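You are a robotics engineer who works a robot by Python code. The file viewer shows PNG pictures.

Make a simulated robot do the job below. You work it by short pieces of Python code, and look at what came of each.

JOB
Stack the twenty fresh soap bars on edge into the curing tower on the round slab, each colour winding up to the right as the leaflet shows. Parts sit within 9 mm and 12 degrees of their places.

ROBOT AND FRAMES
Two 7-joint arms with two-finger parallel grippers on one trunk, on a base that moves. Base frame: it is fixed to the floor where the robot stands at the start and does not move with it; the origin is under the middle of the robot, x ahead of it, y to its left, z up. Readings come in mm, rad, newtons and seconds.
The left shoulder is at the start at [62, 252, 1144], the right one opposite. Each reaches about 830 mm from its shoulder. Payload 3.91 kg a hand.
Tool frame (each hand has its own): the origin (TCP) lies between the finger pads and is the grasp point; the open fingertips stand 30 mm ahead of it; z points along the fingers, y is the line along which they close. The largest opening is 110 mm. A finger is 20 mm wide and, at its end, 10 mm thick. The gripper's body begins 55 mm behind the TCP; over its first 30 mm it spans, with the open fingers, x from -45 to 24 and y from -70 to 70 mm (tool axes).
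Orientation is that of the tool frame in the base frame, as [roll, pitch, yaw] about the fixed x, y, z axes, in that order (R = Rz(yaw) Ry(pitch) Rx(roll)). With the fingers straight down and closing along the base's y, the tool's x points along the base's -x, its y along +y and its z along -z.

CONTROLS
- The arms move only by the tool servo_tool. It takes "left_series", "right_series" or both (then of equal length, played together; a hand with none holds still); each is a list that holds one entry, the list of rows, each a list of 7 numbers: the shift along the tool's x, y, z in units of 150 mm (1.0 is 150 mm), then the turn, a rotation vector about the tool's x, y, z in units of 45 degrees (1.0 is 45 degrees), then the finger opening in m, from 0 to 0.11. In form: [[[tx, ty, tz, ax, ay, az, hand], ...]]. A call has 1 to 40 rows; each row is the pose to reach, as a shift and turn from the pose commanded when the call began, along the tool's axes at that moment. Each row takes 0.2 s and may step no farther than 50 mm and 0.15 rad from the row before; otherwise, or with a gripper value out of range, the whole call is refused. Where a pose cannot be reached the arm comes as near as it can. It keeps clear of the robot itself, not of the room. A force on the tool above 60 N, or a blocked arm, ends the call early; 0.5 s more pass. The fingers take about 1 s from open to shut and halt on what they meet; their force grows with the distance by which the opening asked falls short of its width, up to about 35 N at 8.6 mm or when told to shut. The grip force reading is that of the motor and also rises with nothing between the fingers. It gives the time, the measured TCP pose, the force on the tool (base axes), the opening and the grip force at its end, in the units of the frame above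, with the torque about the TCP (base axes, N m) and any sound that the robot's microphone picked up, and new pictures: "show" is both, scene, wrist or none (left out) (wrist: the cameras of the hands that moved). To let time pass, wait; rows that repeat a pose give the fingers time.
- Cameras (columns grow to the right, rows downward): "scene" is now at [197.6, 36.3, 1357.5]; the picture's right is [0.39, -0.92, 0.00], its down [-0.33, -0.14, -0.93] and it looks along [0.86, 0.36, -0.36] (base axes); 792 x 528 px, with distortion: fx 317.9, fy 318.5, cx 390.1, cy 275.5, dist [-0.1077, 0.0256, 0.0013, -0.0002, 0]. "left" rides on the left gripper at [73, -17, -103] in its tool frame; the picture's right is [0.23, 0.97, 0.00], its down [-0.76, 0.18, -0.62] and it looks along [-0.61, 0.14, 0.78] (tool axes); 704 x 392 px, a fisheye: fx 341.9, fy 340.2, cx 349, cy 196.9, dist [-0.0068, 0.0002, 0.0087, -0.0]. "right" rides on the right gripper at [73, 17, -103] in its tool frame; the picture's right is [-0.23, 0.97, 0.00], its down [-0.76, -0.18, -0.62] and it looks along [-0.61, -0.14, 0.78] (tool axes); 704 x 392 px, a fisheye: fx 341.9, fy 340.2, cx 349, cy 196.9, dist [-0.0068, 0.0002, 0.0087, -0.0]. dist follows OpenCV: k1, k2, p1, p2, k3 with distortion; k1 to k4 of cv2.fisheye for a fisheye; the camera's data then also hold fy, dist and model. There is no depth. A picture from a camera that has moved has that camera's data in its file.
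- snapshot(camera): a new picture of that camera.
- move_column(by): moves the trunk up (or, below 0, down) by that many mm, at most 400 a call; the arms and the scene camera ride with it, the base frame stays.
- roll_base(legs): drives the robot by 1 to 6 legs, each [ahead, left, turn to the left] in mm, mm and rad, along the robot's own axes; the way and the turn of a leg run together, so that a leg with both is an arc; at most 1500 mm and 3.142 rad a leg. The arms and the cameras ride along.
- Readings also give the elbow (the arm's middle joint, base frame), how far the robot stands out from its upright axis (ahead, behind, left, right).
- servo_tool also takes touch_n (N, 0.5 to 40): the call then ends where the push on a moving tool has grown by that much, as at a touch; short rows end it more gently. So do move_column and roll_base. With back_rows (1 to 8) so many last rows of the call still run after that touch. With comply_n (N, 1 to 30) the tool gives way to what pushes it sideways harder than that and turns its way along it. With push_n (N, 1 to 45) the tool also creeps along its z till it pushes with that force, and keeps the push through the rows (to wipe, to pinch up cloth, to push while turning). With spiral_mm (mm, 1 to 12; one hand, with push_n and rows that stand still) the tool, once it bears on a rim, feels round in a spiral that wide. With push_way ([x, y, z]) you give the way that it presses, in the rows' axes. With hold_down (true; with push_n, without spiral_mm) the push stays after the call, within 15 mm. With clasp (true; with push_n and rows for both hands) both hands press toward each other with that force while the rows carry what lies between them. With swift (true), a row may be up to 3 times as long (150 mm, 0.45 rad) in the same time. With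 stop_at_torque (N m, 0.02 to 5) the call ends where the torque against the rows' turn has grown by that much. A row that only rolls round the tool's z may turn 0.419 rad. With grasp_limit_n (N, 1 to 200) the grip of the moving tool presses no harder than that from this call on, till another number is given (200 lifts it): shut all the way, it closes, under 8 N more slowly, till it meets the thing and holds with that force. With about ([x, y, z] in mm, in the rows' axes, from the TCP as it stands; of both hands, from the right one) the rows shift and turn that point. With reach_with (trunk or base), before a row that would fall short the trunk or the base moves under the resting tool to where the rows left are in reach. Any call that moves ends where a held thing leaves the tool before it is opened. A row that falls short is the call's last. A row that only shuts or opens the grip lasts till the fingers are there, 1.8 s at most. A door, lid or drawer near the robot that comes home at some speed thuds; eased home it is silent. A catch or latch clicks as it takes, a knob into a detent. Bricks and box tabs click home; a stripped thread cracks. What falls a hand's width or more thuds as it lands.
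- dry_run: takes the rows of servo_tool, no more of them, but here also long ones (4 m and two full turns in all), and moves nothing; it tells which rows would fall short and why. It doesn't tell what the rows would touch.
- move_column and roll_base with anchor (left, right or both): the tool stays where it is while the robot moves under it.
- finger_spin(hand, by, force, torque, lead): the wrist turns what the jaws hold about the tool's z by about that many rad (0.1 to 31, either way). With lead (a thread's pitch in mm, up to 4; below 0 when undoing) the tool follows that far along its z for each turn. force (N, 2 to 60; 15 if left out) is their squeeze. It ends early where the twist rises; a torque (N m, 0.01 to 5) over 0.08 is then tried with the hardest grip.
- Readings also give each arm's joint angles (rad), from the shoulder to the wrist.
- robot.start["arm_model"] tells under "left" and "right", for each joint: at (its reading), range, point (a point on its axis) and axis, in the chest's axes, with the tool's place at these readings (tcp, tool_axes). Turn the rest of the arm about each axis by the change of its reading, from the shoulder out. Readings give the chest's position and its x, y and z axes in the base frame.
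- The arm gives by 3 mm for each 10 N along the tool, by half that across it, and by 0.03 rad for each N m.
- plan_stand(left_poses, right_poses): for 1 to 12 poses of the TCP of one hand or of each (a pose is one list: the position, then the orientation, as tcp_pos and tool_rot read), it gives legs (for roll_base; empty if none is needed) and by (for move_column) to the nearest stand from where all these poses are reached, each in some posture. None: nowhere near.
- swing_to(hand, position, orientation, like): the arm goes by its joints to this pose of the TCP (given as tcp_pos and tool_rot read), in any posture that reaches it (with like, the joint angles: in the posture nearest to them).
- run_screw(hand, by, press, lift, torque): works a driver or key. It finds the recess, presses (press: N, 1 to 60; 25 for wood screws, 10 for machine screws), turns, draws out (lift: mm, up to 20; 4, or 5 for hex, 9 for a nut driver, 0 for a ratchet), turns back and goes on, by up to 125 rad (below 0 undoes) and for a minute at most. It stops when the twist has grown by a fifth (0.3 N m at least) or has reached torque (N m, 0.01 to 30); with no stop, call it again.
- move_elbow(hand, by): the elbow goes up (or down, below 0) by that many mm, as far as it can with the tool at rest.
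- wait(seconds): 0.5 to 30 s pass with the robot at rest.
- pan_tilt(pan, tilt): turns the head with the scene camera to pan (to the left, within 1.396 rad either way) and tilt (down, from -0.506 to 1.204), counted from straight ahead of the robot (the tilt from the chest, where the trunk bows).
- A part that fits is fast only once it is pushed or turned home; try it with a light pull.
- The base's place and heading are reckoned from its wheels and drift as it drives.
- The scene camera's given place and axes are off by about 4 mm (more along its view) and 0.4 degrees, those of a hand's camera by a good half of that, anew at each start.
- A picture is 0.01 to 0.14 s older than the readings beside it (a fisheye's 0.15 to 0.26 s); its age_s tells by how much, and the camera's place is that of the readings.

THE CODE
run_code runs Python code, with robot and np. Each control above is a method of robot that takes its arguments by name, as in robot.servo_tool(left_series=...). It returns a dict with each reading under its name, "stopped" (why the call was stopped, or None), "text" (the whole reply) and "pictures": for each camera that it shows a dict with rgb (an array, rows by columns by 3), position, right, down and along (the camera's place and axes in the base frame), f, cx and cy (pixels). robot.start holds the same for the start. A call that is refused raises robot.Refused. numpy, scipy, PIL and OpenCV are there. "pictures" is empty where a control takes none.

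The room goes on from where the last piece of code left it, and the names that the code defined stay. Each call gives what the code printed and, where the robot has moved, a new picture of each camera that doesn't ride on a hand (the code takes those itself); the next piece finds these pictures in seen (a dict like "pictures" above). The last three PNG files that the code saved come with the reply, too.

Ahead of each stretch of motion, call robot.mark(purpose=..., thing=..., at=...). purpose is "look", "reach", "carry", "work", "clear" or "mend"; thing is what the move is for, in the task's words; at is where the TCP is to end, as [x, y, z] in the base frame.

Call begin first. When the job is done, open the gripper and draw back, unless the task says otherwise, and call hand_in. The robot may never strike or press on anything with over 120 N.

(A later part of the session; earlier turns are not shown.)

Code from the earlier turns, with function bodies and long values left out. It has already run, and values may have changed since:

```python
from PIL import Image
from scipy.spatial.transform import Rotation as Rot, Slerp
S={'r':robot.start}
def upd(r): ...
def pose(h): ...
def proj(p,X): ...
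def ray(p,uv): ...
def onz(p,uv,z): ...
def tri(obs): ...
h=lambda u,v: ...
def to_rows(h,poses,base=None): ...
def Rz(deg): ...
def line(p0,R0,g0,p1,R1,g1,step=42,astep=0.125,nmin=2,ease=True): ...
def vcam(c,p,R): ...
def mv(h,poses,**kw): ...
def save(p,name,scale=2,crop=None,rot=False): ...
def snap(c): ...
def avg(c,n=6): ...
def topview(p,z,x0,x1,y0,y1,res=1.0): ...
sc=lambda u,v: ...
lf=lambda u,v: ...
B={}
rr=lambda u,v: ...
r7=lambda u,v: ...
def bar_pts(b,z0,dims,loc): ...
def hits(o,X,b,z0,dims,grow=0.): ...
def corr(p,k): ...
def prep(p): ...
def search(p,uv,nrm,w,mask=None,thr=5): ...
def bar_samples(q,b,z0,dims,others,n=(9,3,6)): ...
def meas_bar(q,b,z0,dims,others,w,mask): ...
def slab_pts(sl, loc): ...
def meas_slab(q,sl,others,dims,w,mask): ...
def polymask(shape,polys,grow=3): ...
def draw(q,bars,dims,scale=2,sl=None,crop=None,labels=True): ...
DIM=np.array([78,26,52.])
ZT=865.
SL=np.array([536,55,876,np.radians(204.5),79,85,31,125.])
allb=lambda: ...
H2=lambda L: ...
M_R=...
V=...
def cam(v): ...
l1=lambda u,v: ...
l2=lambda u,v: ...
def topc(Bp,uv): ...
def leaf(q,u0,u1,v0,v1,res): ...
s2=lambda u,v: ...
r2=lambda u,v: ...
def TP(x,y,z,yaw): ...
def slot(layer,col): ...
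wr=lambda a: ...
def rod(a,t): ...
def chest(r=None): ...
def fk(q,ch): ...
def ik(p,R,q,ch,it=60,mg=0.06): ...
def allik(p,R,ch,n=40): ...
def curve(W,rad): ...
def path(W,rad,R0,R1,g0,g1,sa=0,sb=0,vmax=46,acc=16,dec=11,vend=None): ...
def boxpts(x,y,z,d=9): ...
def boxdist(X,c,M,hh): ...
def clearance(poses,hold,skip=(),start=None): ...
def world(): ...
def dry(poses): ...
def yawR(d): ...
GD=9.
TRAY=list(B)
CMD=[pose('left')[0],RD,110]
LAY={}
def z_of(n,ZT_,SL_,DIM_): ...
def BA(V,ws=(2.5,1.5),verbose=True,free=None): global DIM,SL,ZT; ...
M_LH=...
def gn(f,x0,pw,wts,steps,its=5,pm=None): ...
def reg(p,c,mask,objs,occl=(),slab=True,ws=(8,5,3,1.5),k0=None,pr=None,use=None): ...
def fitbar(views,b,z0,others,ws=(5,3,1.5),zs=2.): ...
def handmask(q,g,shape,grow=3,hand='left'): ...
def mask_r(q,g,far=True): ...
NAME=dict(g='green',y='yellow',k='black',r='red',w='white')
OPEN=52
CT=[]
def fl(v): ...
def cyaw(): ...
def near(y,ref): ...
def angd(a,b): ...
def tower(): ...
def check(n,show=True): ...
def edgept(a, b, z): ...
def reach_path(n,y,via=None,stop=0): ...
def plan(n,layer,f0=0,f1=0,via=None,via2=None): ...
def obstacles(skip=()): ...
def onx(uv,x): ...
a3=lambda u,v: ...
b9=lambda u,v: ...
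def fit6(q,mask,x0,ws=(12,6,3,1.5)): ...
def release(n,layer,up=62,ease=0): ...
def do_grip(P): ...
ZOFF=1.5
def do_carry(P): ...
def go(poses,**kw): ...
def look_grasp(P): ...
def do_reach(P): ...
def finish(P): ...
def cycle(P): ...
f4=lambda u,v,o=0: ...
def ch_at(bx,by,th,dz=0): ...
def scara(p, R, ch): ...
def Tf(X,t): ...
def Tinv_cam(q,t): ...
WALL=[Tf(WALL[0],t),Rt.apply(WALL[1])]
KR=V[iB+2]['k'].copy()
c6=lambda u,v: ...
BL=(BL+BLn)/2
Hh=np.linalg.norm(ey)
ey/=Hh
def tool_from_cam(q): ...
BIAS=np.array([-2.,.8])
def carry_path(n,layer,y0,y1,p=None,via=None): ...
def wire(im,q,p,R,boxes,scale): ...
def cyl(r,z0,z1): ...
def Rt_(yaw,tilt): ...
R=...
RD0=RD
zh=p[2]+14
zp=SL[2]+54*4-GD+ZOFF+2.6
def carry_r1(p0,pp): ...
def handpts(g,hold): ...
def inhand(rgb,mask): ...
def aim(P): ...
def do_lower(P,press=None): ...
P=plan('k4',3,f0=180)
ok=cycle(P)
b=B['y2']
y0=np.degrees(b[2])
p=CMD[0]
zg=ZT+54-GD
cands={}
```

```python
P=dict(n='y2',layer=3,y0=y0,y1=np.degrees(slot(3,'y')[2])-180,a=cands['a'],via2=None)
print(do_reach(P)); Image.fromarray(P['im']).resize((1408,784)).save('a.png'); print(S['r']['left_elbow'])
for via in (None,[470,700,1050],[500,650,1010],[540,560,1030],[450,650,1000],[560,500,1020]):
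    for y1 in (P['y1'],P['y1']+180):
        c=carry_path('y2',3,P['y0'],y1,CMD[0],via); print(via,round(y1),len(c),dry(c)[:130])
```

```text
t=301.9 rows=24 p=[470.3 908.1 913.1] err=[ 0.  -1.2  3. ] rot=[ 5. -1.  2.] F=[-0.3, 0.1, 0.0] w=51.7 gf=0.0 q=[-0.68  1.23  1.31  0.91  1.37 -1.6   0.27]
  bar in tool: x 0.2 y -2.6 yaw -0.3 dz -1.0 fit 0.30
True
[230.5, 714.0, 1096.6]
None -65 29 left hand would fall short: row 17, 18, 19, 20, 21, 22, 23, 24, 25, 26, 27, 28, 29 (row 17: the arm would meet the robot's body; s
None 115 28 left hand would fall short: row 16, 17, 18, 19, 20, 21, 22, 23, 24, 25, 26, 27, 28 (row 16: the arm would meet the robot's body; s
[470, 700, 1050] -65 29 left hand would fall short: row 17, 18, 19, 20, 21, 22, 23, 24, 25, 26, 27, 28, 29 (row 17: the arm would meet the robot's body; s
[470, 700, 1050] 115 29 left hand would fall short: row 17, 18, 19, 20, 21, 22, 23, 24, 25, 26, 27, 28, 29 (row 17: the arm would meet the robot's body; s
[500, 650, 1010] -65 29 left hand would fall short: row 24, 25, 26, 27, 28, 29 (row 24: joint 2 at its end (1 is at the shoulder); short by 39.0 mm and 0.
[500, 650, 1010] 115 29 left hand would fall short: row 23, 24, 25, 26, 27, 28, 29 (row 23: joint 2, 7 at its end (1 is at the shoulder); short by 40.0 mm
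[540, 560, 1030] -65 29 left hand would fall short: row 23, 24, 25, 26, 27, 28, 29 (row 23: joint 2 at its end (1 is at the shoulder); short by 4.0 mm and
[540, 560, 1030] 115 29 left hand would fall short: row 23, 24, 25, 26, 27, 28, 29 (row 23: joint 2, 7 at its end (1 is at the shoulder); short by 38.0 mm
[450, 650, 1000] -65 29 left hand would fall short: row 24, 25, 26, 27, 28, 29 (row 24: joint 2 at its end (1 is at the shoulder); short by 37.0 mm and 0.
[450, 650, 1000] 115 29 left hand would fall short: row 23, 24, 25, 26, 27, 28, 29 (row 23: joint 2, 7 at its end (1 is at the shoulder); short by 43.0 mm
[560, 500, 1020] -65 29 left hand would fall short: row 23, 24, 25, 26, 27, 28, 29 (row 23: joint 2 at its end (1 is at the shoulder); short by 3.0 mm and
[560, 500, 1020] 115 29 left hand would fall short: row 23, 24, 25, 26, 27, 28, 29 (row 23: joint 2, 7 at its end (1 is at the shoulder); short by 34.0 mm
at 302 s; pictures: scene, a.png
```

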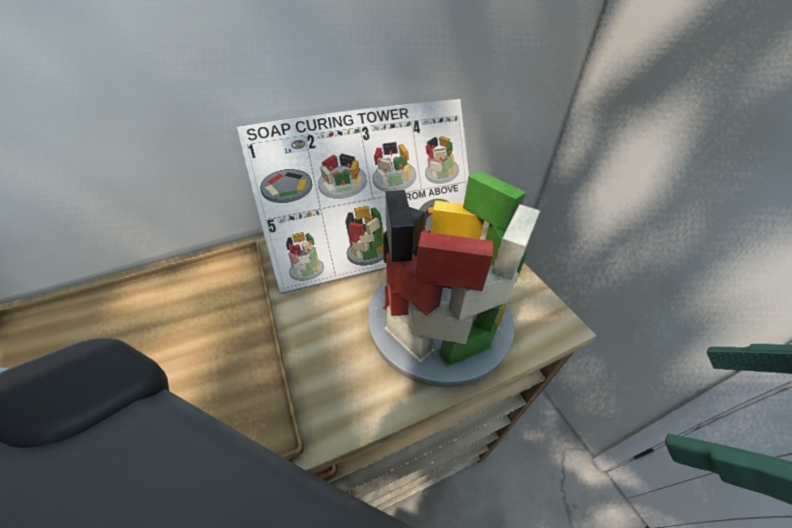

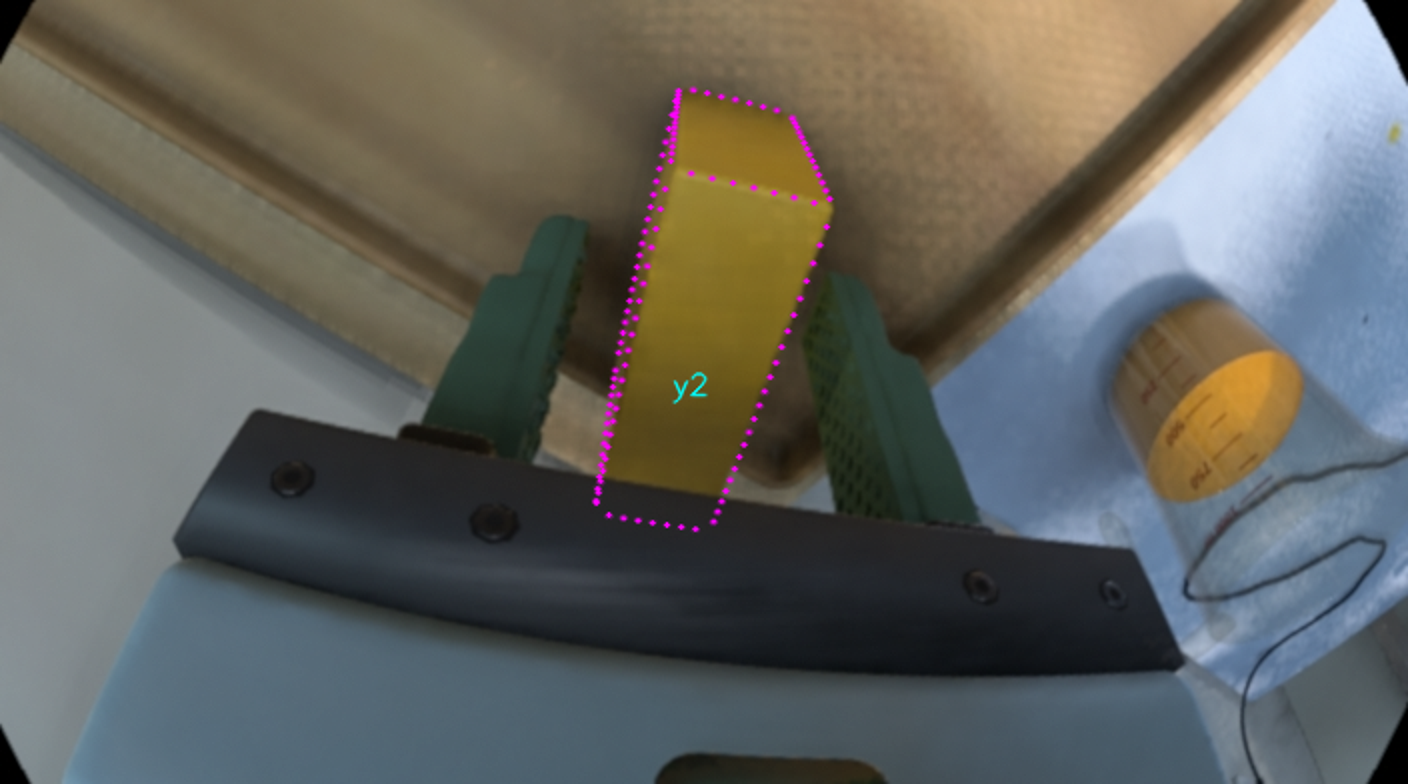

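```python
print(dry(carry_path('y2',3,P['y0'],P['y1'],CMD[0],None)))
ch=chest(); qn=np.array(S['r']['left_joint angles']); print(fk(qn,ch)[0],S['r']['left_tcp_pos'])
pA=np.array([490,850,1010.]); yA=42
qA,e,ea=ik(pA,yawR(yA),qn,ch); print('A',qA.round(2),e)
for pB,yB in [([560,640,1040],10),([575,560,1050],0),([560,480,1070],-15),([560,400,1100],-25)]:
    pB=np.array(pB,float); (qB,e,ea),L=scara(pB,yawR(yB),ch); T=[fk(qA+(qB-qA)*u,ch) for u in np.linspace(0,1,21)]
    Pp=np.array([t_[0] for t_ in T]); El=np.array([t_[2][3] for t_ in T]); d=(pB-pA)/np.linalg.norm(pB-pA); dev=Pp-pA-np.outer((Pp-pA)@d,d)
    print(pB,qB.round(2),round(e,1),'max dev',np.linalg.norm(dev,axis=1).max().round(),'min z',Pp[:,2].min().round(),'elbow min z',El[:,2].min().round(),'wall room',(-(Pp-WALL[0])@WALL[1]).min().round(),'max tilt',max(np.degrees(np.arccos(-t_[1][2,2])) for t_ in T).round())
```

```text
left hand would fall short: row 17, 18, 19, 20, 21, 22, 23, 24, 25, 26, 27, 28, 29 (row 17: the arm would meet the robot's body; short by 32.0 mm and 0.105 rad; another posture of the arm reaches the last pose; with reach_with the robot looks for a place from which the rows are in reach)
[470.66119534 907.39163385 912.11040118] [470.3, 908.1, 913.1]
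A [-0.78  1.23  1.63  1.18  1.32 -1.87  0.36] 0.02202006120492813
[ 560.  640. 1040.] [ 2.07  1.76 -1.34  1.68  1.59 -1.84  0.5 ] 0.0 max dev 74.0 min z 978.0 elbow min z 1091.0 wall room 64.0 max tilt 5.0
[ 575.  560. 1050.] [ 2.12  1.63 -1.36  1.78  1.63 -1.87  0.56] 0.0 max dev 81.0 min z 971.0 elbow min z 1082.0 wall room 75.0 max tilt 7.0
[ 560.  480. 1070.] [ 2.18  1.51 -1.35  1.92  1.71 -1.91  0.57] 0.0 max dev 98.0 min z 969.0 elbow min z 1073.0 wall room 85.0 max tilt 10.0
[ 560.  400. 1100.] [ 2.25  1.31 -1.36  1.92  1.78 -1.94  0.62] 0.0 max dev 121.0 min z 953.0 elbow min z 1051.0 wall room 95.0 max tilt 17.0
at 302 s; pictures: scene
```

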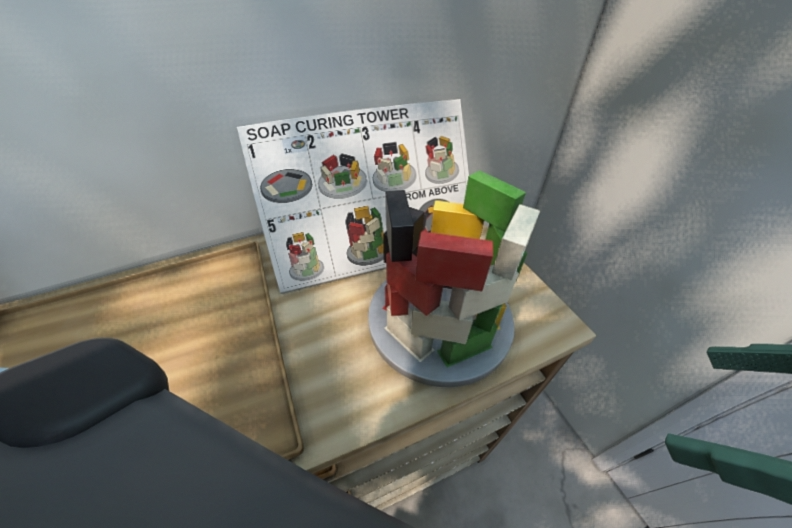

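```python
t_=CMD[0]+CMD[1].apply([0,P['d'][1],0])-[0,0,3]
r=go([(t_,CMD[1],OPEN-6),(t_,CMD[1],0)],grasp_limit_n=22); assert not r['stopped'] and 23<r['left_grip_width']<28
TRAY.remove('y2'); s=slot(3,'y'); p=CMD[0]; pA=np.array([560,545,1035.])
c=path([p,[p[0],p[1],1000],pA],[(36,90)],CMD[1],yawR(0),0,0,60,0,acc=11,vmax=40)
print(clearance(c,True),dry(c)); assert dry(c).startswith('every')
robot.mark(purpose='carry',thing='yellow soap bar',at=fl([s[0],s[1],1091]))
r=go(c); print(r['left_elbow'])
qA=np.array(r['left_joint angles']); ch=chest()
for pB,yB in [([560,480,1060],-12),([555,440,1075],-18),([555,400,1090],-24)]:
    pB=np.array(pB,float); (qB,e,ea),L=scara(pB,yawR(yB),ch); T=[fk(qA+(qB-qA)*u,ch) for u in np.linspace(0,1,21)]
    Pp=np.array([t_[0] for t_ in T]); El=np.array([t_[2][3] for t_ in T]); d=(pB-pA)/np.linalg.norm(pB-pA); dev=Pp-pA-np.outer((Pp-pA)@d,d)
    print(pB,qB.round(2),round(e,1),'max dev',np.linalg.norm(dev,axis=1).max().round(),'min z',Pp[:,2].min().round(),'elbow min z',El[:,2].min().round(),'max tilt',max(np.degrees(np.arccos(min(1,-t_[1][2,2]))) for t_ in T).round(),clearance([(t_[0],Rot.from_matrix(t_[1]),0) for t_ in T],True)[:2])
```

```text
t=303.3 rows=2 p=[471.9 907.2 909.1] err=[-0.3 -0.4  2. ] rot=[ 6. -2.  2.] F=[0.4, 0.3, 0.1] w=25.6 gf=20.4 q=[-0.67  1.23  1.29  0.92  1.37 -1.59  0.27]
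[('wall', 44), ('leaflet', 148), ('right hand', 601)] every row is in reach
  t=306.9 rows=16 p=[ 559.1  542.4 1035.8] err=[-0.9 -2.6  0.8] rot=[ 5.  2. -1.] F=[-0.4, -0.5, -1.2] w=25.6 gf=20.5 q=[-0.66  1.49  1.42  1.88  1.63 -1.87  0.64]
[306.5, 693.8, 1137.9]
[ 560.  480. 1060.] [ 2.16  1.52 -1.36  1.93  1.7  -1.88  0.62] 0.0 max dev 17.0 min z 1032.0 elbow min z 1126.0 max tilt 3.0 [('leaflet', 99), ('wall', 115)]
[ 555.  440. 1075.] [ 2.2   1.43 -1.36  1.96  1.74 -1.91  0.65] 0.0 max dev 25.0 min z 1029.0 elbow min z 1114.0 max tilt 6.0 [('leaflet', 80), ('wall', 115)]
[ 555.  400. 1090.] [ 2.24  1.32 -1.36  1.95  1.78 -1.92  0.65] 0.0 max dev 36.0 min z 1023.0 elbow min z 1098.0 max tilt 10.0 [('leaflet', 69), ('wall', 115)]
at 307 s; pictures: scene
```

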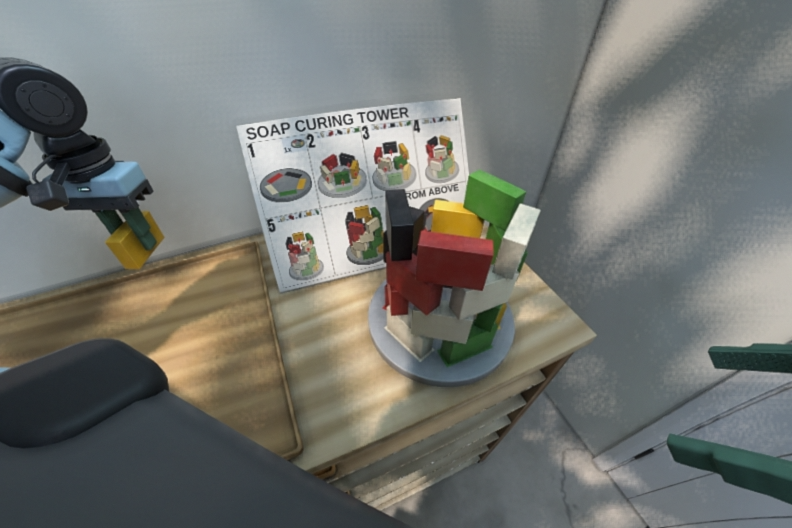

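```python
pB=np.array([555,420,1082.]); yB=-21; (qB,e,ea),L=scara(pB,yawR(yB),ch); print(qB.round(2),e)
r=upd(robot.swing_to(hand='left',position=fl(pB),orientation=fl(yawR(yB).as_euler('xyz')),like=fl(qB)))
print(r['stopped'],r['time_s'],r['left_tcp_pos'],r['left_joint angles'],r['left_grip_width'],r['left_finger_force'])
CMD[:]=[pB.copy(),yawR(yB),0]; p,R=pose('left'); print((p-pB).round(1),((R*CMD[1].inv()).as_rotvec()*1000).round())
h,hm=inhand(avg('left',3)['rgb'],M_LH); print('in hand',h[0].round(1),(h[3]+54).round(1),np.degrees(h[4]).round(1))
zp=SL[2]+54*4-GD+ZOFF+2.6; zh=zp+54+32; xy=s[:2]+BIAS-Rz(P['y1']).apply([h[0],0,0])[:2]
c=path([pB,[575,270,zh],[xy[0],xy[1],zh],[xy[0],xy[1],zp+17]],[(90,70),(55,28)],CMD[1],yawR(P['y1']),0,0,0,80,acc=11,vmax=40)
print(len(c),clearance(c,True),dry(c+[(np.r_[xy,zp-5],c[-1][1],0),(np.r_[xy,zp+80],c[-1][1],52)]))
```

```text
[ 2.22  1.38 -1.36  1.96  1.76 -1.92  0.65] 0.007641743562419204
Traceback (most recent call last):
  File "code77", line 3, in <module>
    r=upd(robot.swing_to(hand='left',position=fl(pB),orientation=fl(yawR(yB).as_euler('xyz')),like=fl(qB)))
          ~~~~~~~~~~~~~~^^^^^^^^^^^^^^^^^^^^^^^^^^^^^^^^^^^^^^^^^^^^^^^^^^^^^^^^^^^^^^^^^^^^^^^^^^^^^^^^^^
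Refused: it found no way there; nothing moved
at 307 s; pictures: scene
```

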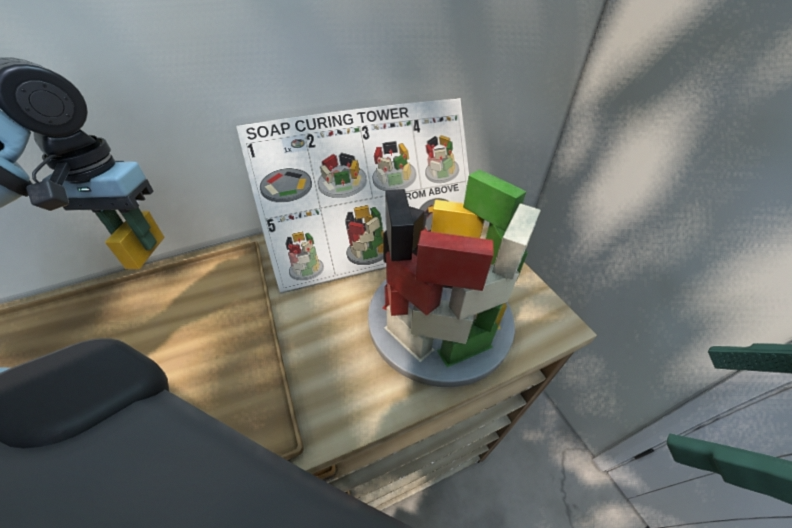

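```python
done=False
for pB,yB in [([565,450,1040],-8),([565,480,1030],0),([560,500,1020],10),([570,400,1030],-10)]:
    pB=np.array(pB,float); (qB,e,ea),L=scara(pB,yawR(yB),ch); T=[fk(qA+(qB-qA)*u,ch) for u in np.linspace(0,1,21)]
    cl=clearance([(t_[0],Rot.from_matrix(t_[1]),0) for t_ in T],True)[:2]; zmin=min(t_[0][2] for t_ in T)
    print(pB,qB.round(2),round(e,1),cl,round(zmin))
    if cl[0][1]<45 or zmin<975: continue
    try:
        r=upd(robot.swing_to(hand='left',position=fl(pB),orientation=fl(yawR(yB).as_euler('xyz')),like=fl(qB))); done=True; break
    except robot.Refused as ex_: print('refused',ex_)
if done:
    print(r['stopped'],r['time_s'],r['left_tcp_pos'],r['left_joint angles'],r['left_grip_width'],r['left_finger_force'])
    CMD[:]=[pB.copy(),yawR(yB),0]; p,R=pose('left'); print((p-pB).round(1),((R*CMD[1].inv()).as_rotvec()*1000).round())
```

```text
[ 565.  450. 1040.] [ 2.14  1.46 -1.4   1.95  1.69 -1.82  0.76] 0.0 [('leaflet', 73), ('wall', 115)] 1019
None 313.6 [565.2, 450.7, 1040.0] [1.874, 1.457, -1.138, 1.957, 1.66, -1.838, 0.766] 25.6 20.7
[0.2 0.7 0. ] [ 3. -0.  0.]
at 314 s; pictures: scene
```

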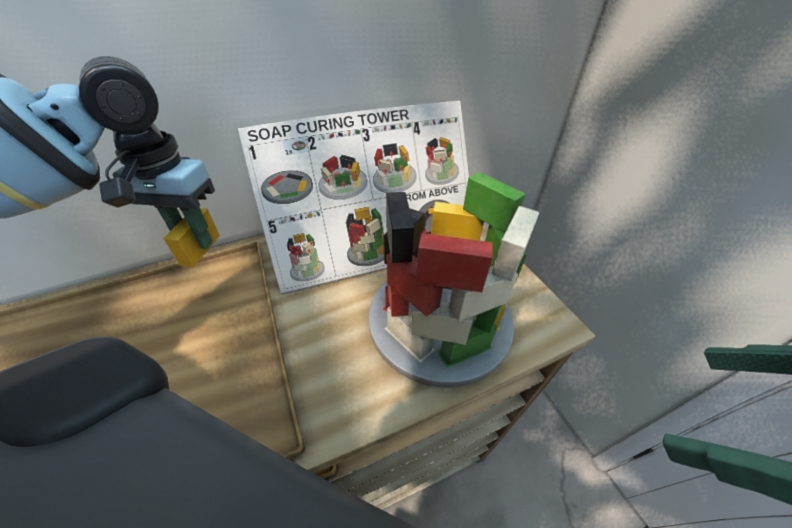

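```python
h,hm=inhand(avg('left',3)['rgb'],M_LH); print('in hand',h[0].round(1),(h[3]+54).round(1),np.degrees(h[4]).round(1))
zp=SL[2]+54*4-GD+ZOFF+2.6; C={}
for y1 in (P['y1'],P['y1']+180):
  for zh,v in [(zp+54+30,[590,240]),(zp+54+24,[600,220])]:
    xy=s[:2]+BIAS-Rz(y1).apply([h[0],0,0])[:2]
    c=path([CMD[0],[v[0],v[1],zh],[xy[0],xy[1],zh],[xy[0],xy[1],zp+17]],[(90,60),(50,24)],CMD[1],yawR(y1),0,0,0,80,acc=11,vmax=38); C[(round(y1),round(zh))]=c
    print(round(y1),round(zh),len(c),clearance(c,True),dry(c+[(np.r_[xy,zp-5],c[-1][1],0),(np.r_[xy,zp+70],c[-1][1],52)]))
```

```text
in hand -0.2 11.7 -0.3
-65 1175 17 [('k4', 10), ('g1', 13), ('k1', 20), ('y1', 20)] every row is in reach
-65 1169 16 [('k4', 9), ('g1', 13), ('k1', 20), ('y1', 20)] every row is in reach
115 1175 23 [('k4', 9), ('g1', 13), ('k1', 20), ('y1', 20)] every row is in reach
115 1169 23 [('k4', 9), ('g1', 13), ('k1', 20), ('y1', 20)] every row is in reach
at 314 s; pictures: scene
```

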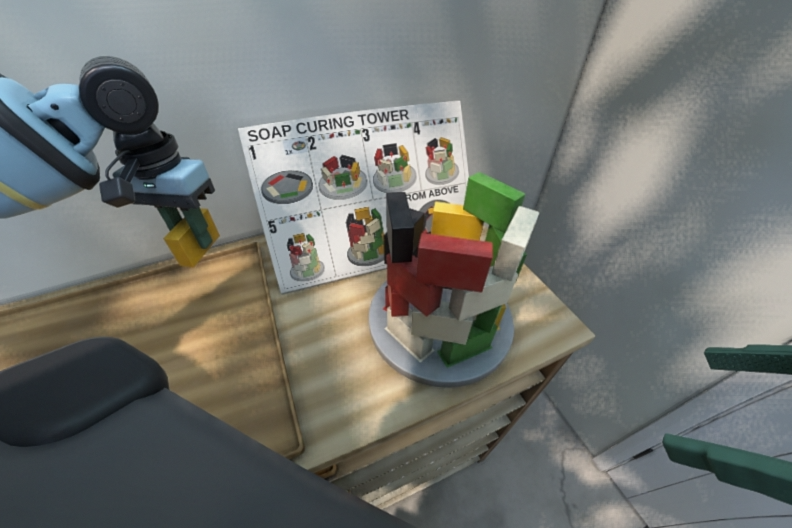

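```python
y1=P['y1']; zh=zp+54+28; xy=s[:2]+np.array([-1,.4])-Rz(y1).apply([h[0],0,0])[:2]
c=path([CMD[0],[590,240,zh],[xy[0],xy[1],zh],[xy[0],xy[1],zp+66]],[(90,60),(50,16)],CMD[1],yawR(y1),0,0,0,25,acc=11,vmax=38)
print(clearance(c,True),dry(c)); assert dry(c).startswith('every')
r=go(c); assert not r['stopped']
print(aim(P))
```

```text
[('k4', 18), ('g1', 19), ('leaflet', 60), ('k1', 69)] every row is in reach
  t=316.9 rows=15 p=[ 605.2   90.9 1156.2] err=[-0.1  0.2 -0.7] rot=[-2. -0. -0.] F=[-0.8, -0.1, -1.3] w=25.6 gf=20.5 q=[ 2.41  0.38 -1.6   1.19  1.86 -1.81  0.1 ]
  in hand: x -0.4 top 12.1 pitch 0.2 | held: off [2.  1.5] (fit differs [0.5 0.1]) yaw -0.1 gap 73.2 (fit 0.13, reg 0.35/263)
True
at 317 s; pictures: scene, aim_y2.png
```

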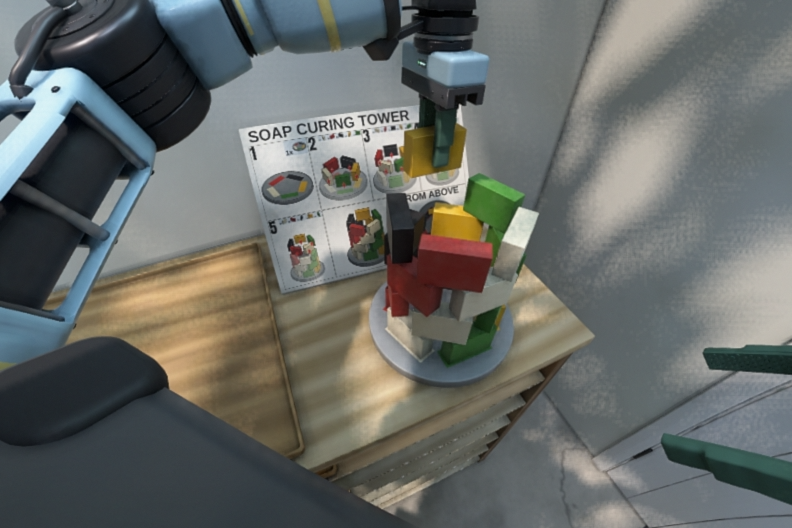

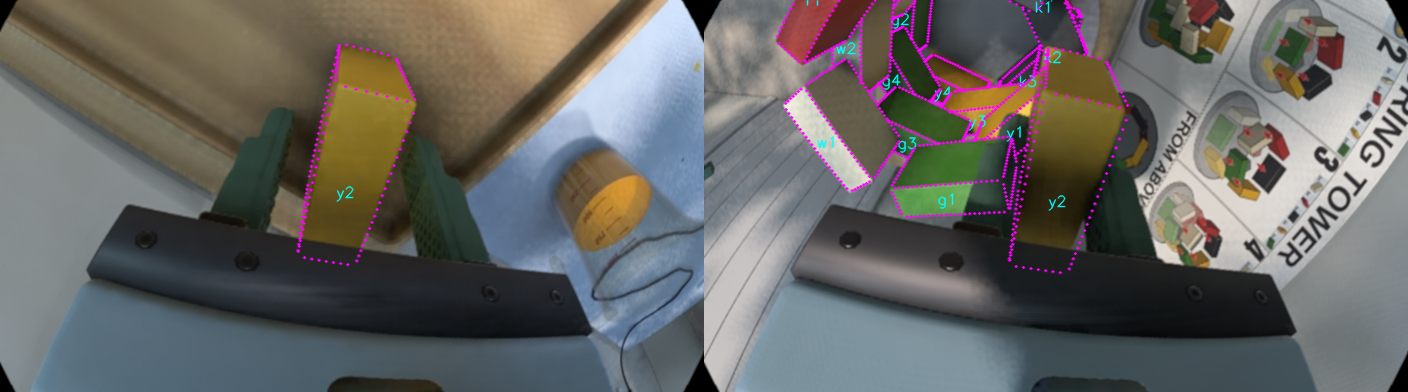

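```python
p0=CMD[0].copy(); xy=p0[:2]-P['off']*.9; R=yawR(y1); zc=zp+1.1*P['slip']
zs=list(np.linspace(p0[2],zc+4,6)[1:])+list(np.arange(zc+2.5,zc-9,-1.5))
r=go([(np.r_[xy,z],R,0) for z in zs],touch_n=3); z=r['left_tcp_pos'][2]; print(z-zc)
assert r['stopped'] and abs(z-zc)<5
CMD[0]=np.r_[xy,z]
release('y2',3); check('y2')
```

```text
t=321.0 rows=13 p=[ 603.5   89.6 1088.5] err=[-0.1  0.2  8.7] rot=[-2. -2.  3.] F=[0.4, -0.6, 1.1] w=25.6 gf=21.0 q=[ 2.31  0.44 -1.63  1.32  1.81 -1.69  0.16]
  STOPPED: stopped in row 10 (left hand): the force on the tool changed by as much as was asked; the 
0.6954789746846473
  t=323.0 rows=6 p=[ 603.3   88.6 1150.1] err=[-0.3 -0.8 -0.4] rot=[-2. -2.  3.] F=[0.0, -0.2, 0.4] w=51.7 gf=0.2 q=[ 2.39  0.39 -1.57  1.21  1.84 -1.81  0.12]
  placed y2 layer 4: off [-1.5 -1.1] yaw 0.7 dz 0.9 (fit 0.31, reg 0.33/250, k [-0.07 -0.   -0.13] [ 1.9 -0.3  1.5])
at 323 s; pictures: scene, chk_y2.png
```

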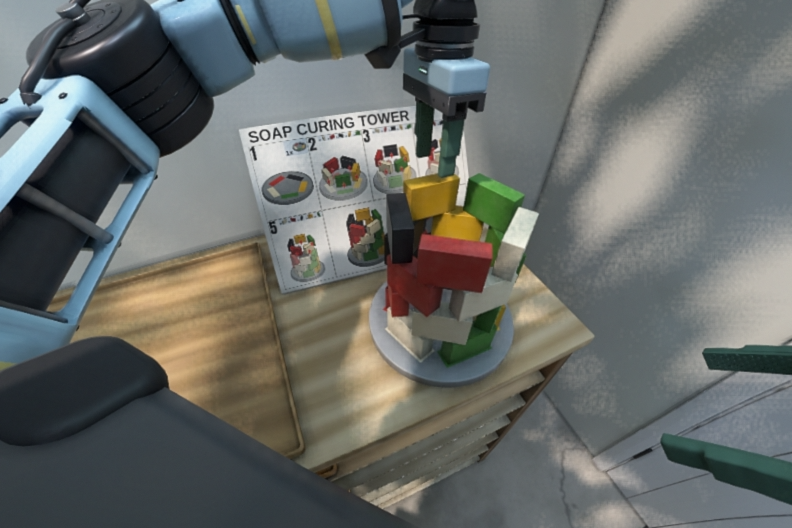

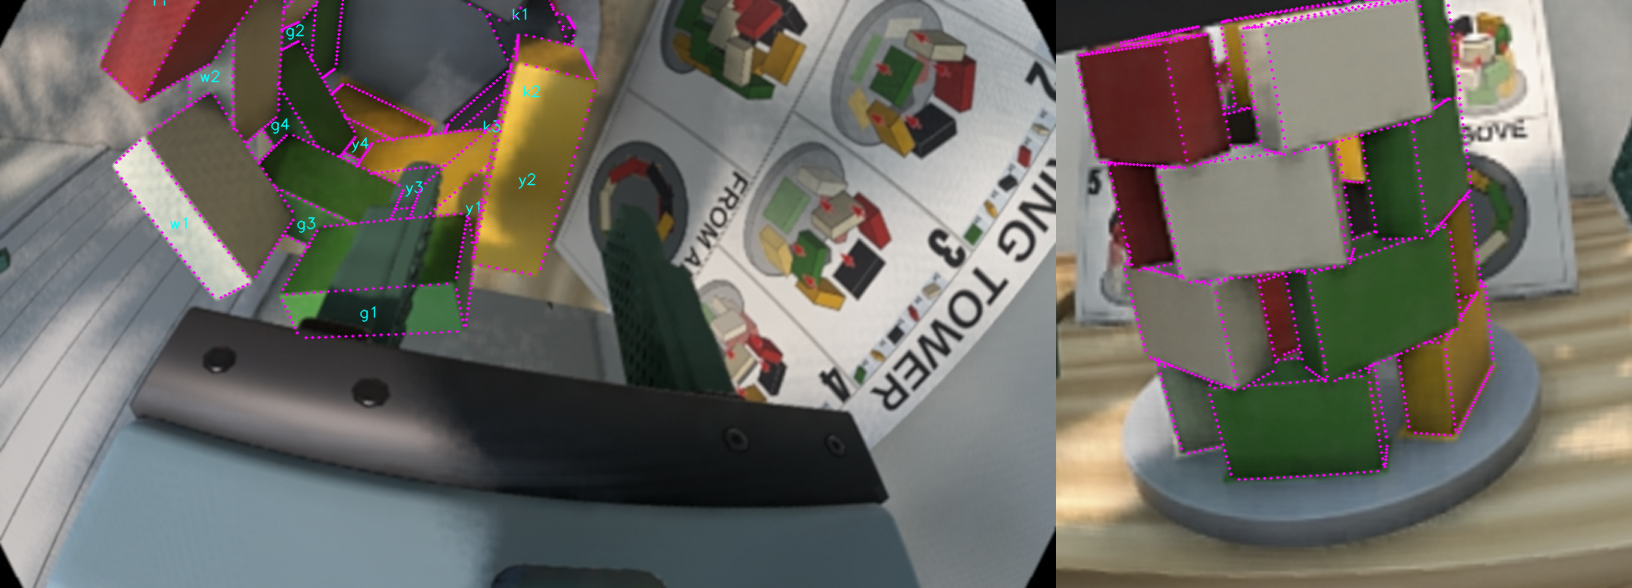

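```python
p=CMD[0]; tgt=np.array([530,400,1060.])
c=path([p,[p[0],p[1],p[2]+14],[580,260,p[2]+10],tgt],[(14,30),(70,70)],CMD[1],yawR(-30),OPEN,110,40,0)
print(clearance(c,False,start=tuple(CMD)),dry(c)); assert dry(c).startswith('every')
robot.mark(purpose='clear',thing='curing tower',at=fl(tgt))
r=go(c)
SCf=avg('scene',6); PRf=avg('right',6)
Mf=polymask((528,792),[[(0,0),(300,0),(300,280),(0,380)]],2)
Vf=[dict(c='scene',p=SCf,m=Mf,bars=list(LAY),k=np.zeros(6)),dict(c='right',p=PRf,m=M_R,bars=list(LAY),k=KR.copy())]
V+=Vf; BA(V,verbose=False)
for l in range(4):
    print('layer',l+1,[f"{NAME[n[0]]} {np.linalg.norm(B[n][:2]-slot(l,n[0])[:2]):.1f}mm {angd(B[n][2],slot(l,n[0])[2]):.1f}deg" for n in LAY if LAY[n]==l])
ideal={n:(slot(LAY[n],n[0]),z_of(n,ZT,SL,DIM)) for n in LAY}
a=draw(cam(Vf[0]),ideal,DIM,3.5,None,(330,150,570,400),False); b_=draw(cam(Vf[1]),ideal,DIM,3.5,None,(240,15,470,265),False)[::-1,::-1]
Image.fromarray(np.hstack([a[:870],b_[:870]])).save('a.png')
qf=cam(Vf[0]); print('leaflet corners now vs model',proj(qf,[BL,BL+ey*Hh]).round(1)); save(SCf,'b',2)
```

```text
[('y2', 26), ('k4', 35), ('g1', 47), ('k1', 79)] every row is in reach
  t=325.9 rows=12 p=[ 529.2  398.3 1060.4] err=[-0.8 -1.7  0.4] rot=[-2. -0. -3.] F=[-0.1, -0.1, -1.4] w=108.2 gf=0.1 q=[ 2.39  1.4  -1.63  2.09  1.78 -1.8   0.59]
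layer 1 ['green 1.4mm 0.3deg', 'yellow 1.5mm 0.2deg', 'black 0.3mm 0.6deg', 'white 0.1mm 0.2deg', 'red 0.6mm -0.0deg']
layer 2 ['yellow 1.5mm -0.1deg', 'green 0.7mm 0.1deg', 'red 1.2mm 0.3deg', 'black 1.0mm -0.5deg', 'white 1.0mm -0.2deg']
layer 3 ['white 0.6mm -0.4deg', 'green 0.2mm 0.1deg', 'yellow 2.3mm -0.2deg', 'black 2.0mm 0.2deg', 'red 1.1mm -0.2deg']
layer 4 ['green 0.8mm -0.6deg', 'white 0.9mm 0.0deg', 'red 1.4mm 0.3deg', 'black 0.9mm 0.5deg', 'yellow 2.3mm 0.6deg']
leaflet corners now vs model [[281.2 293.2]
 [237.1 128.6]]
at 326 s; pictures: scene, a.png, b.png
```

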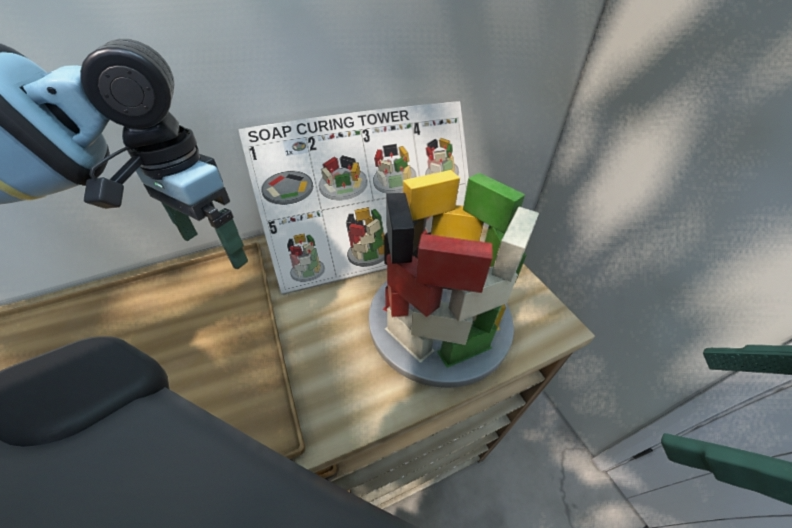

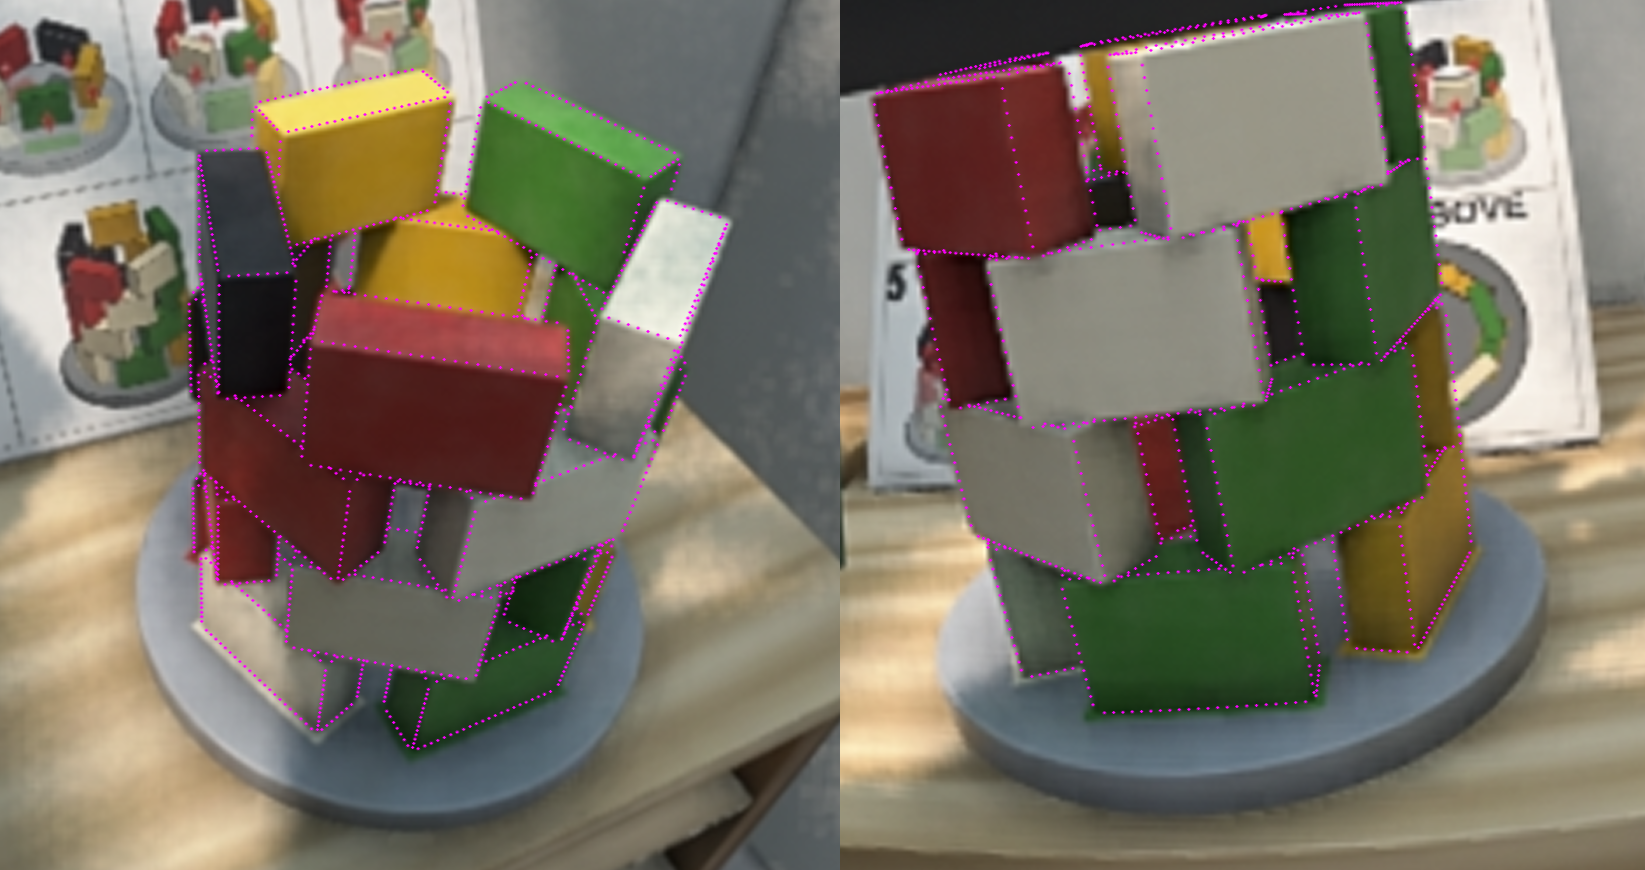

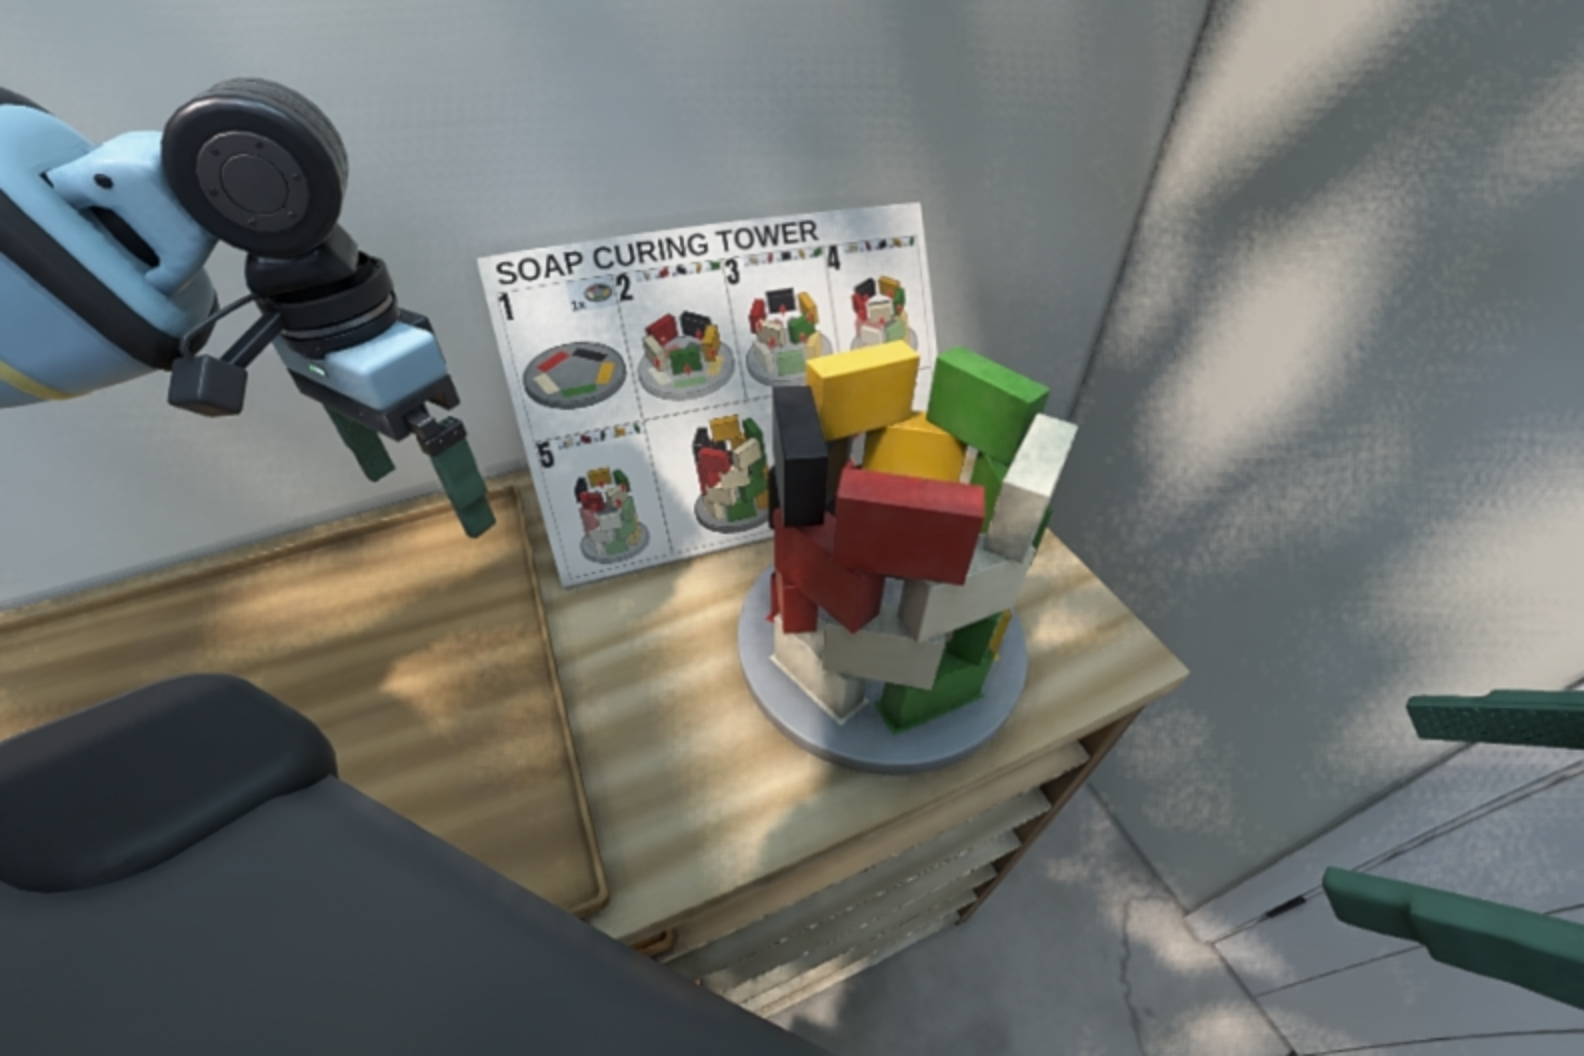

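Request:
hand_in()

```text
Handed in.
```

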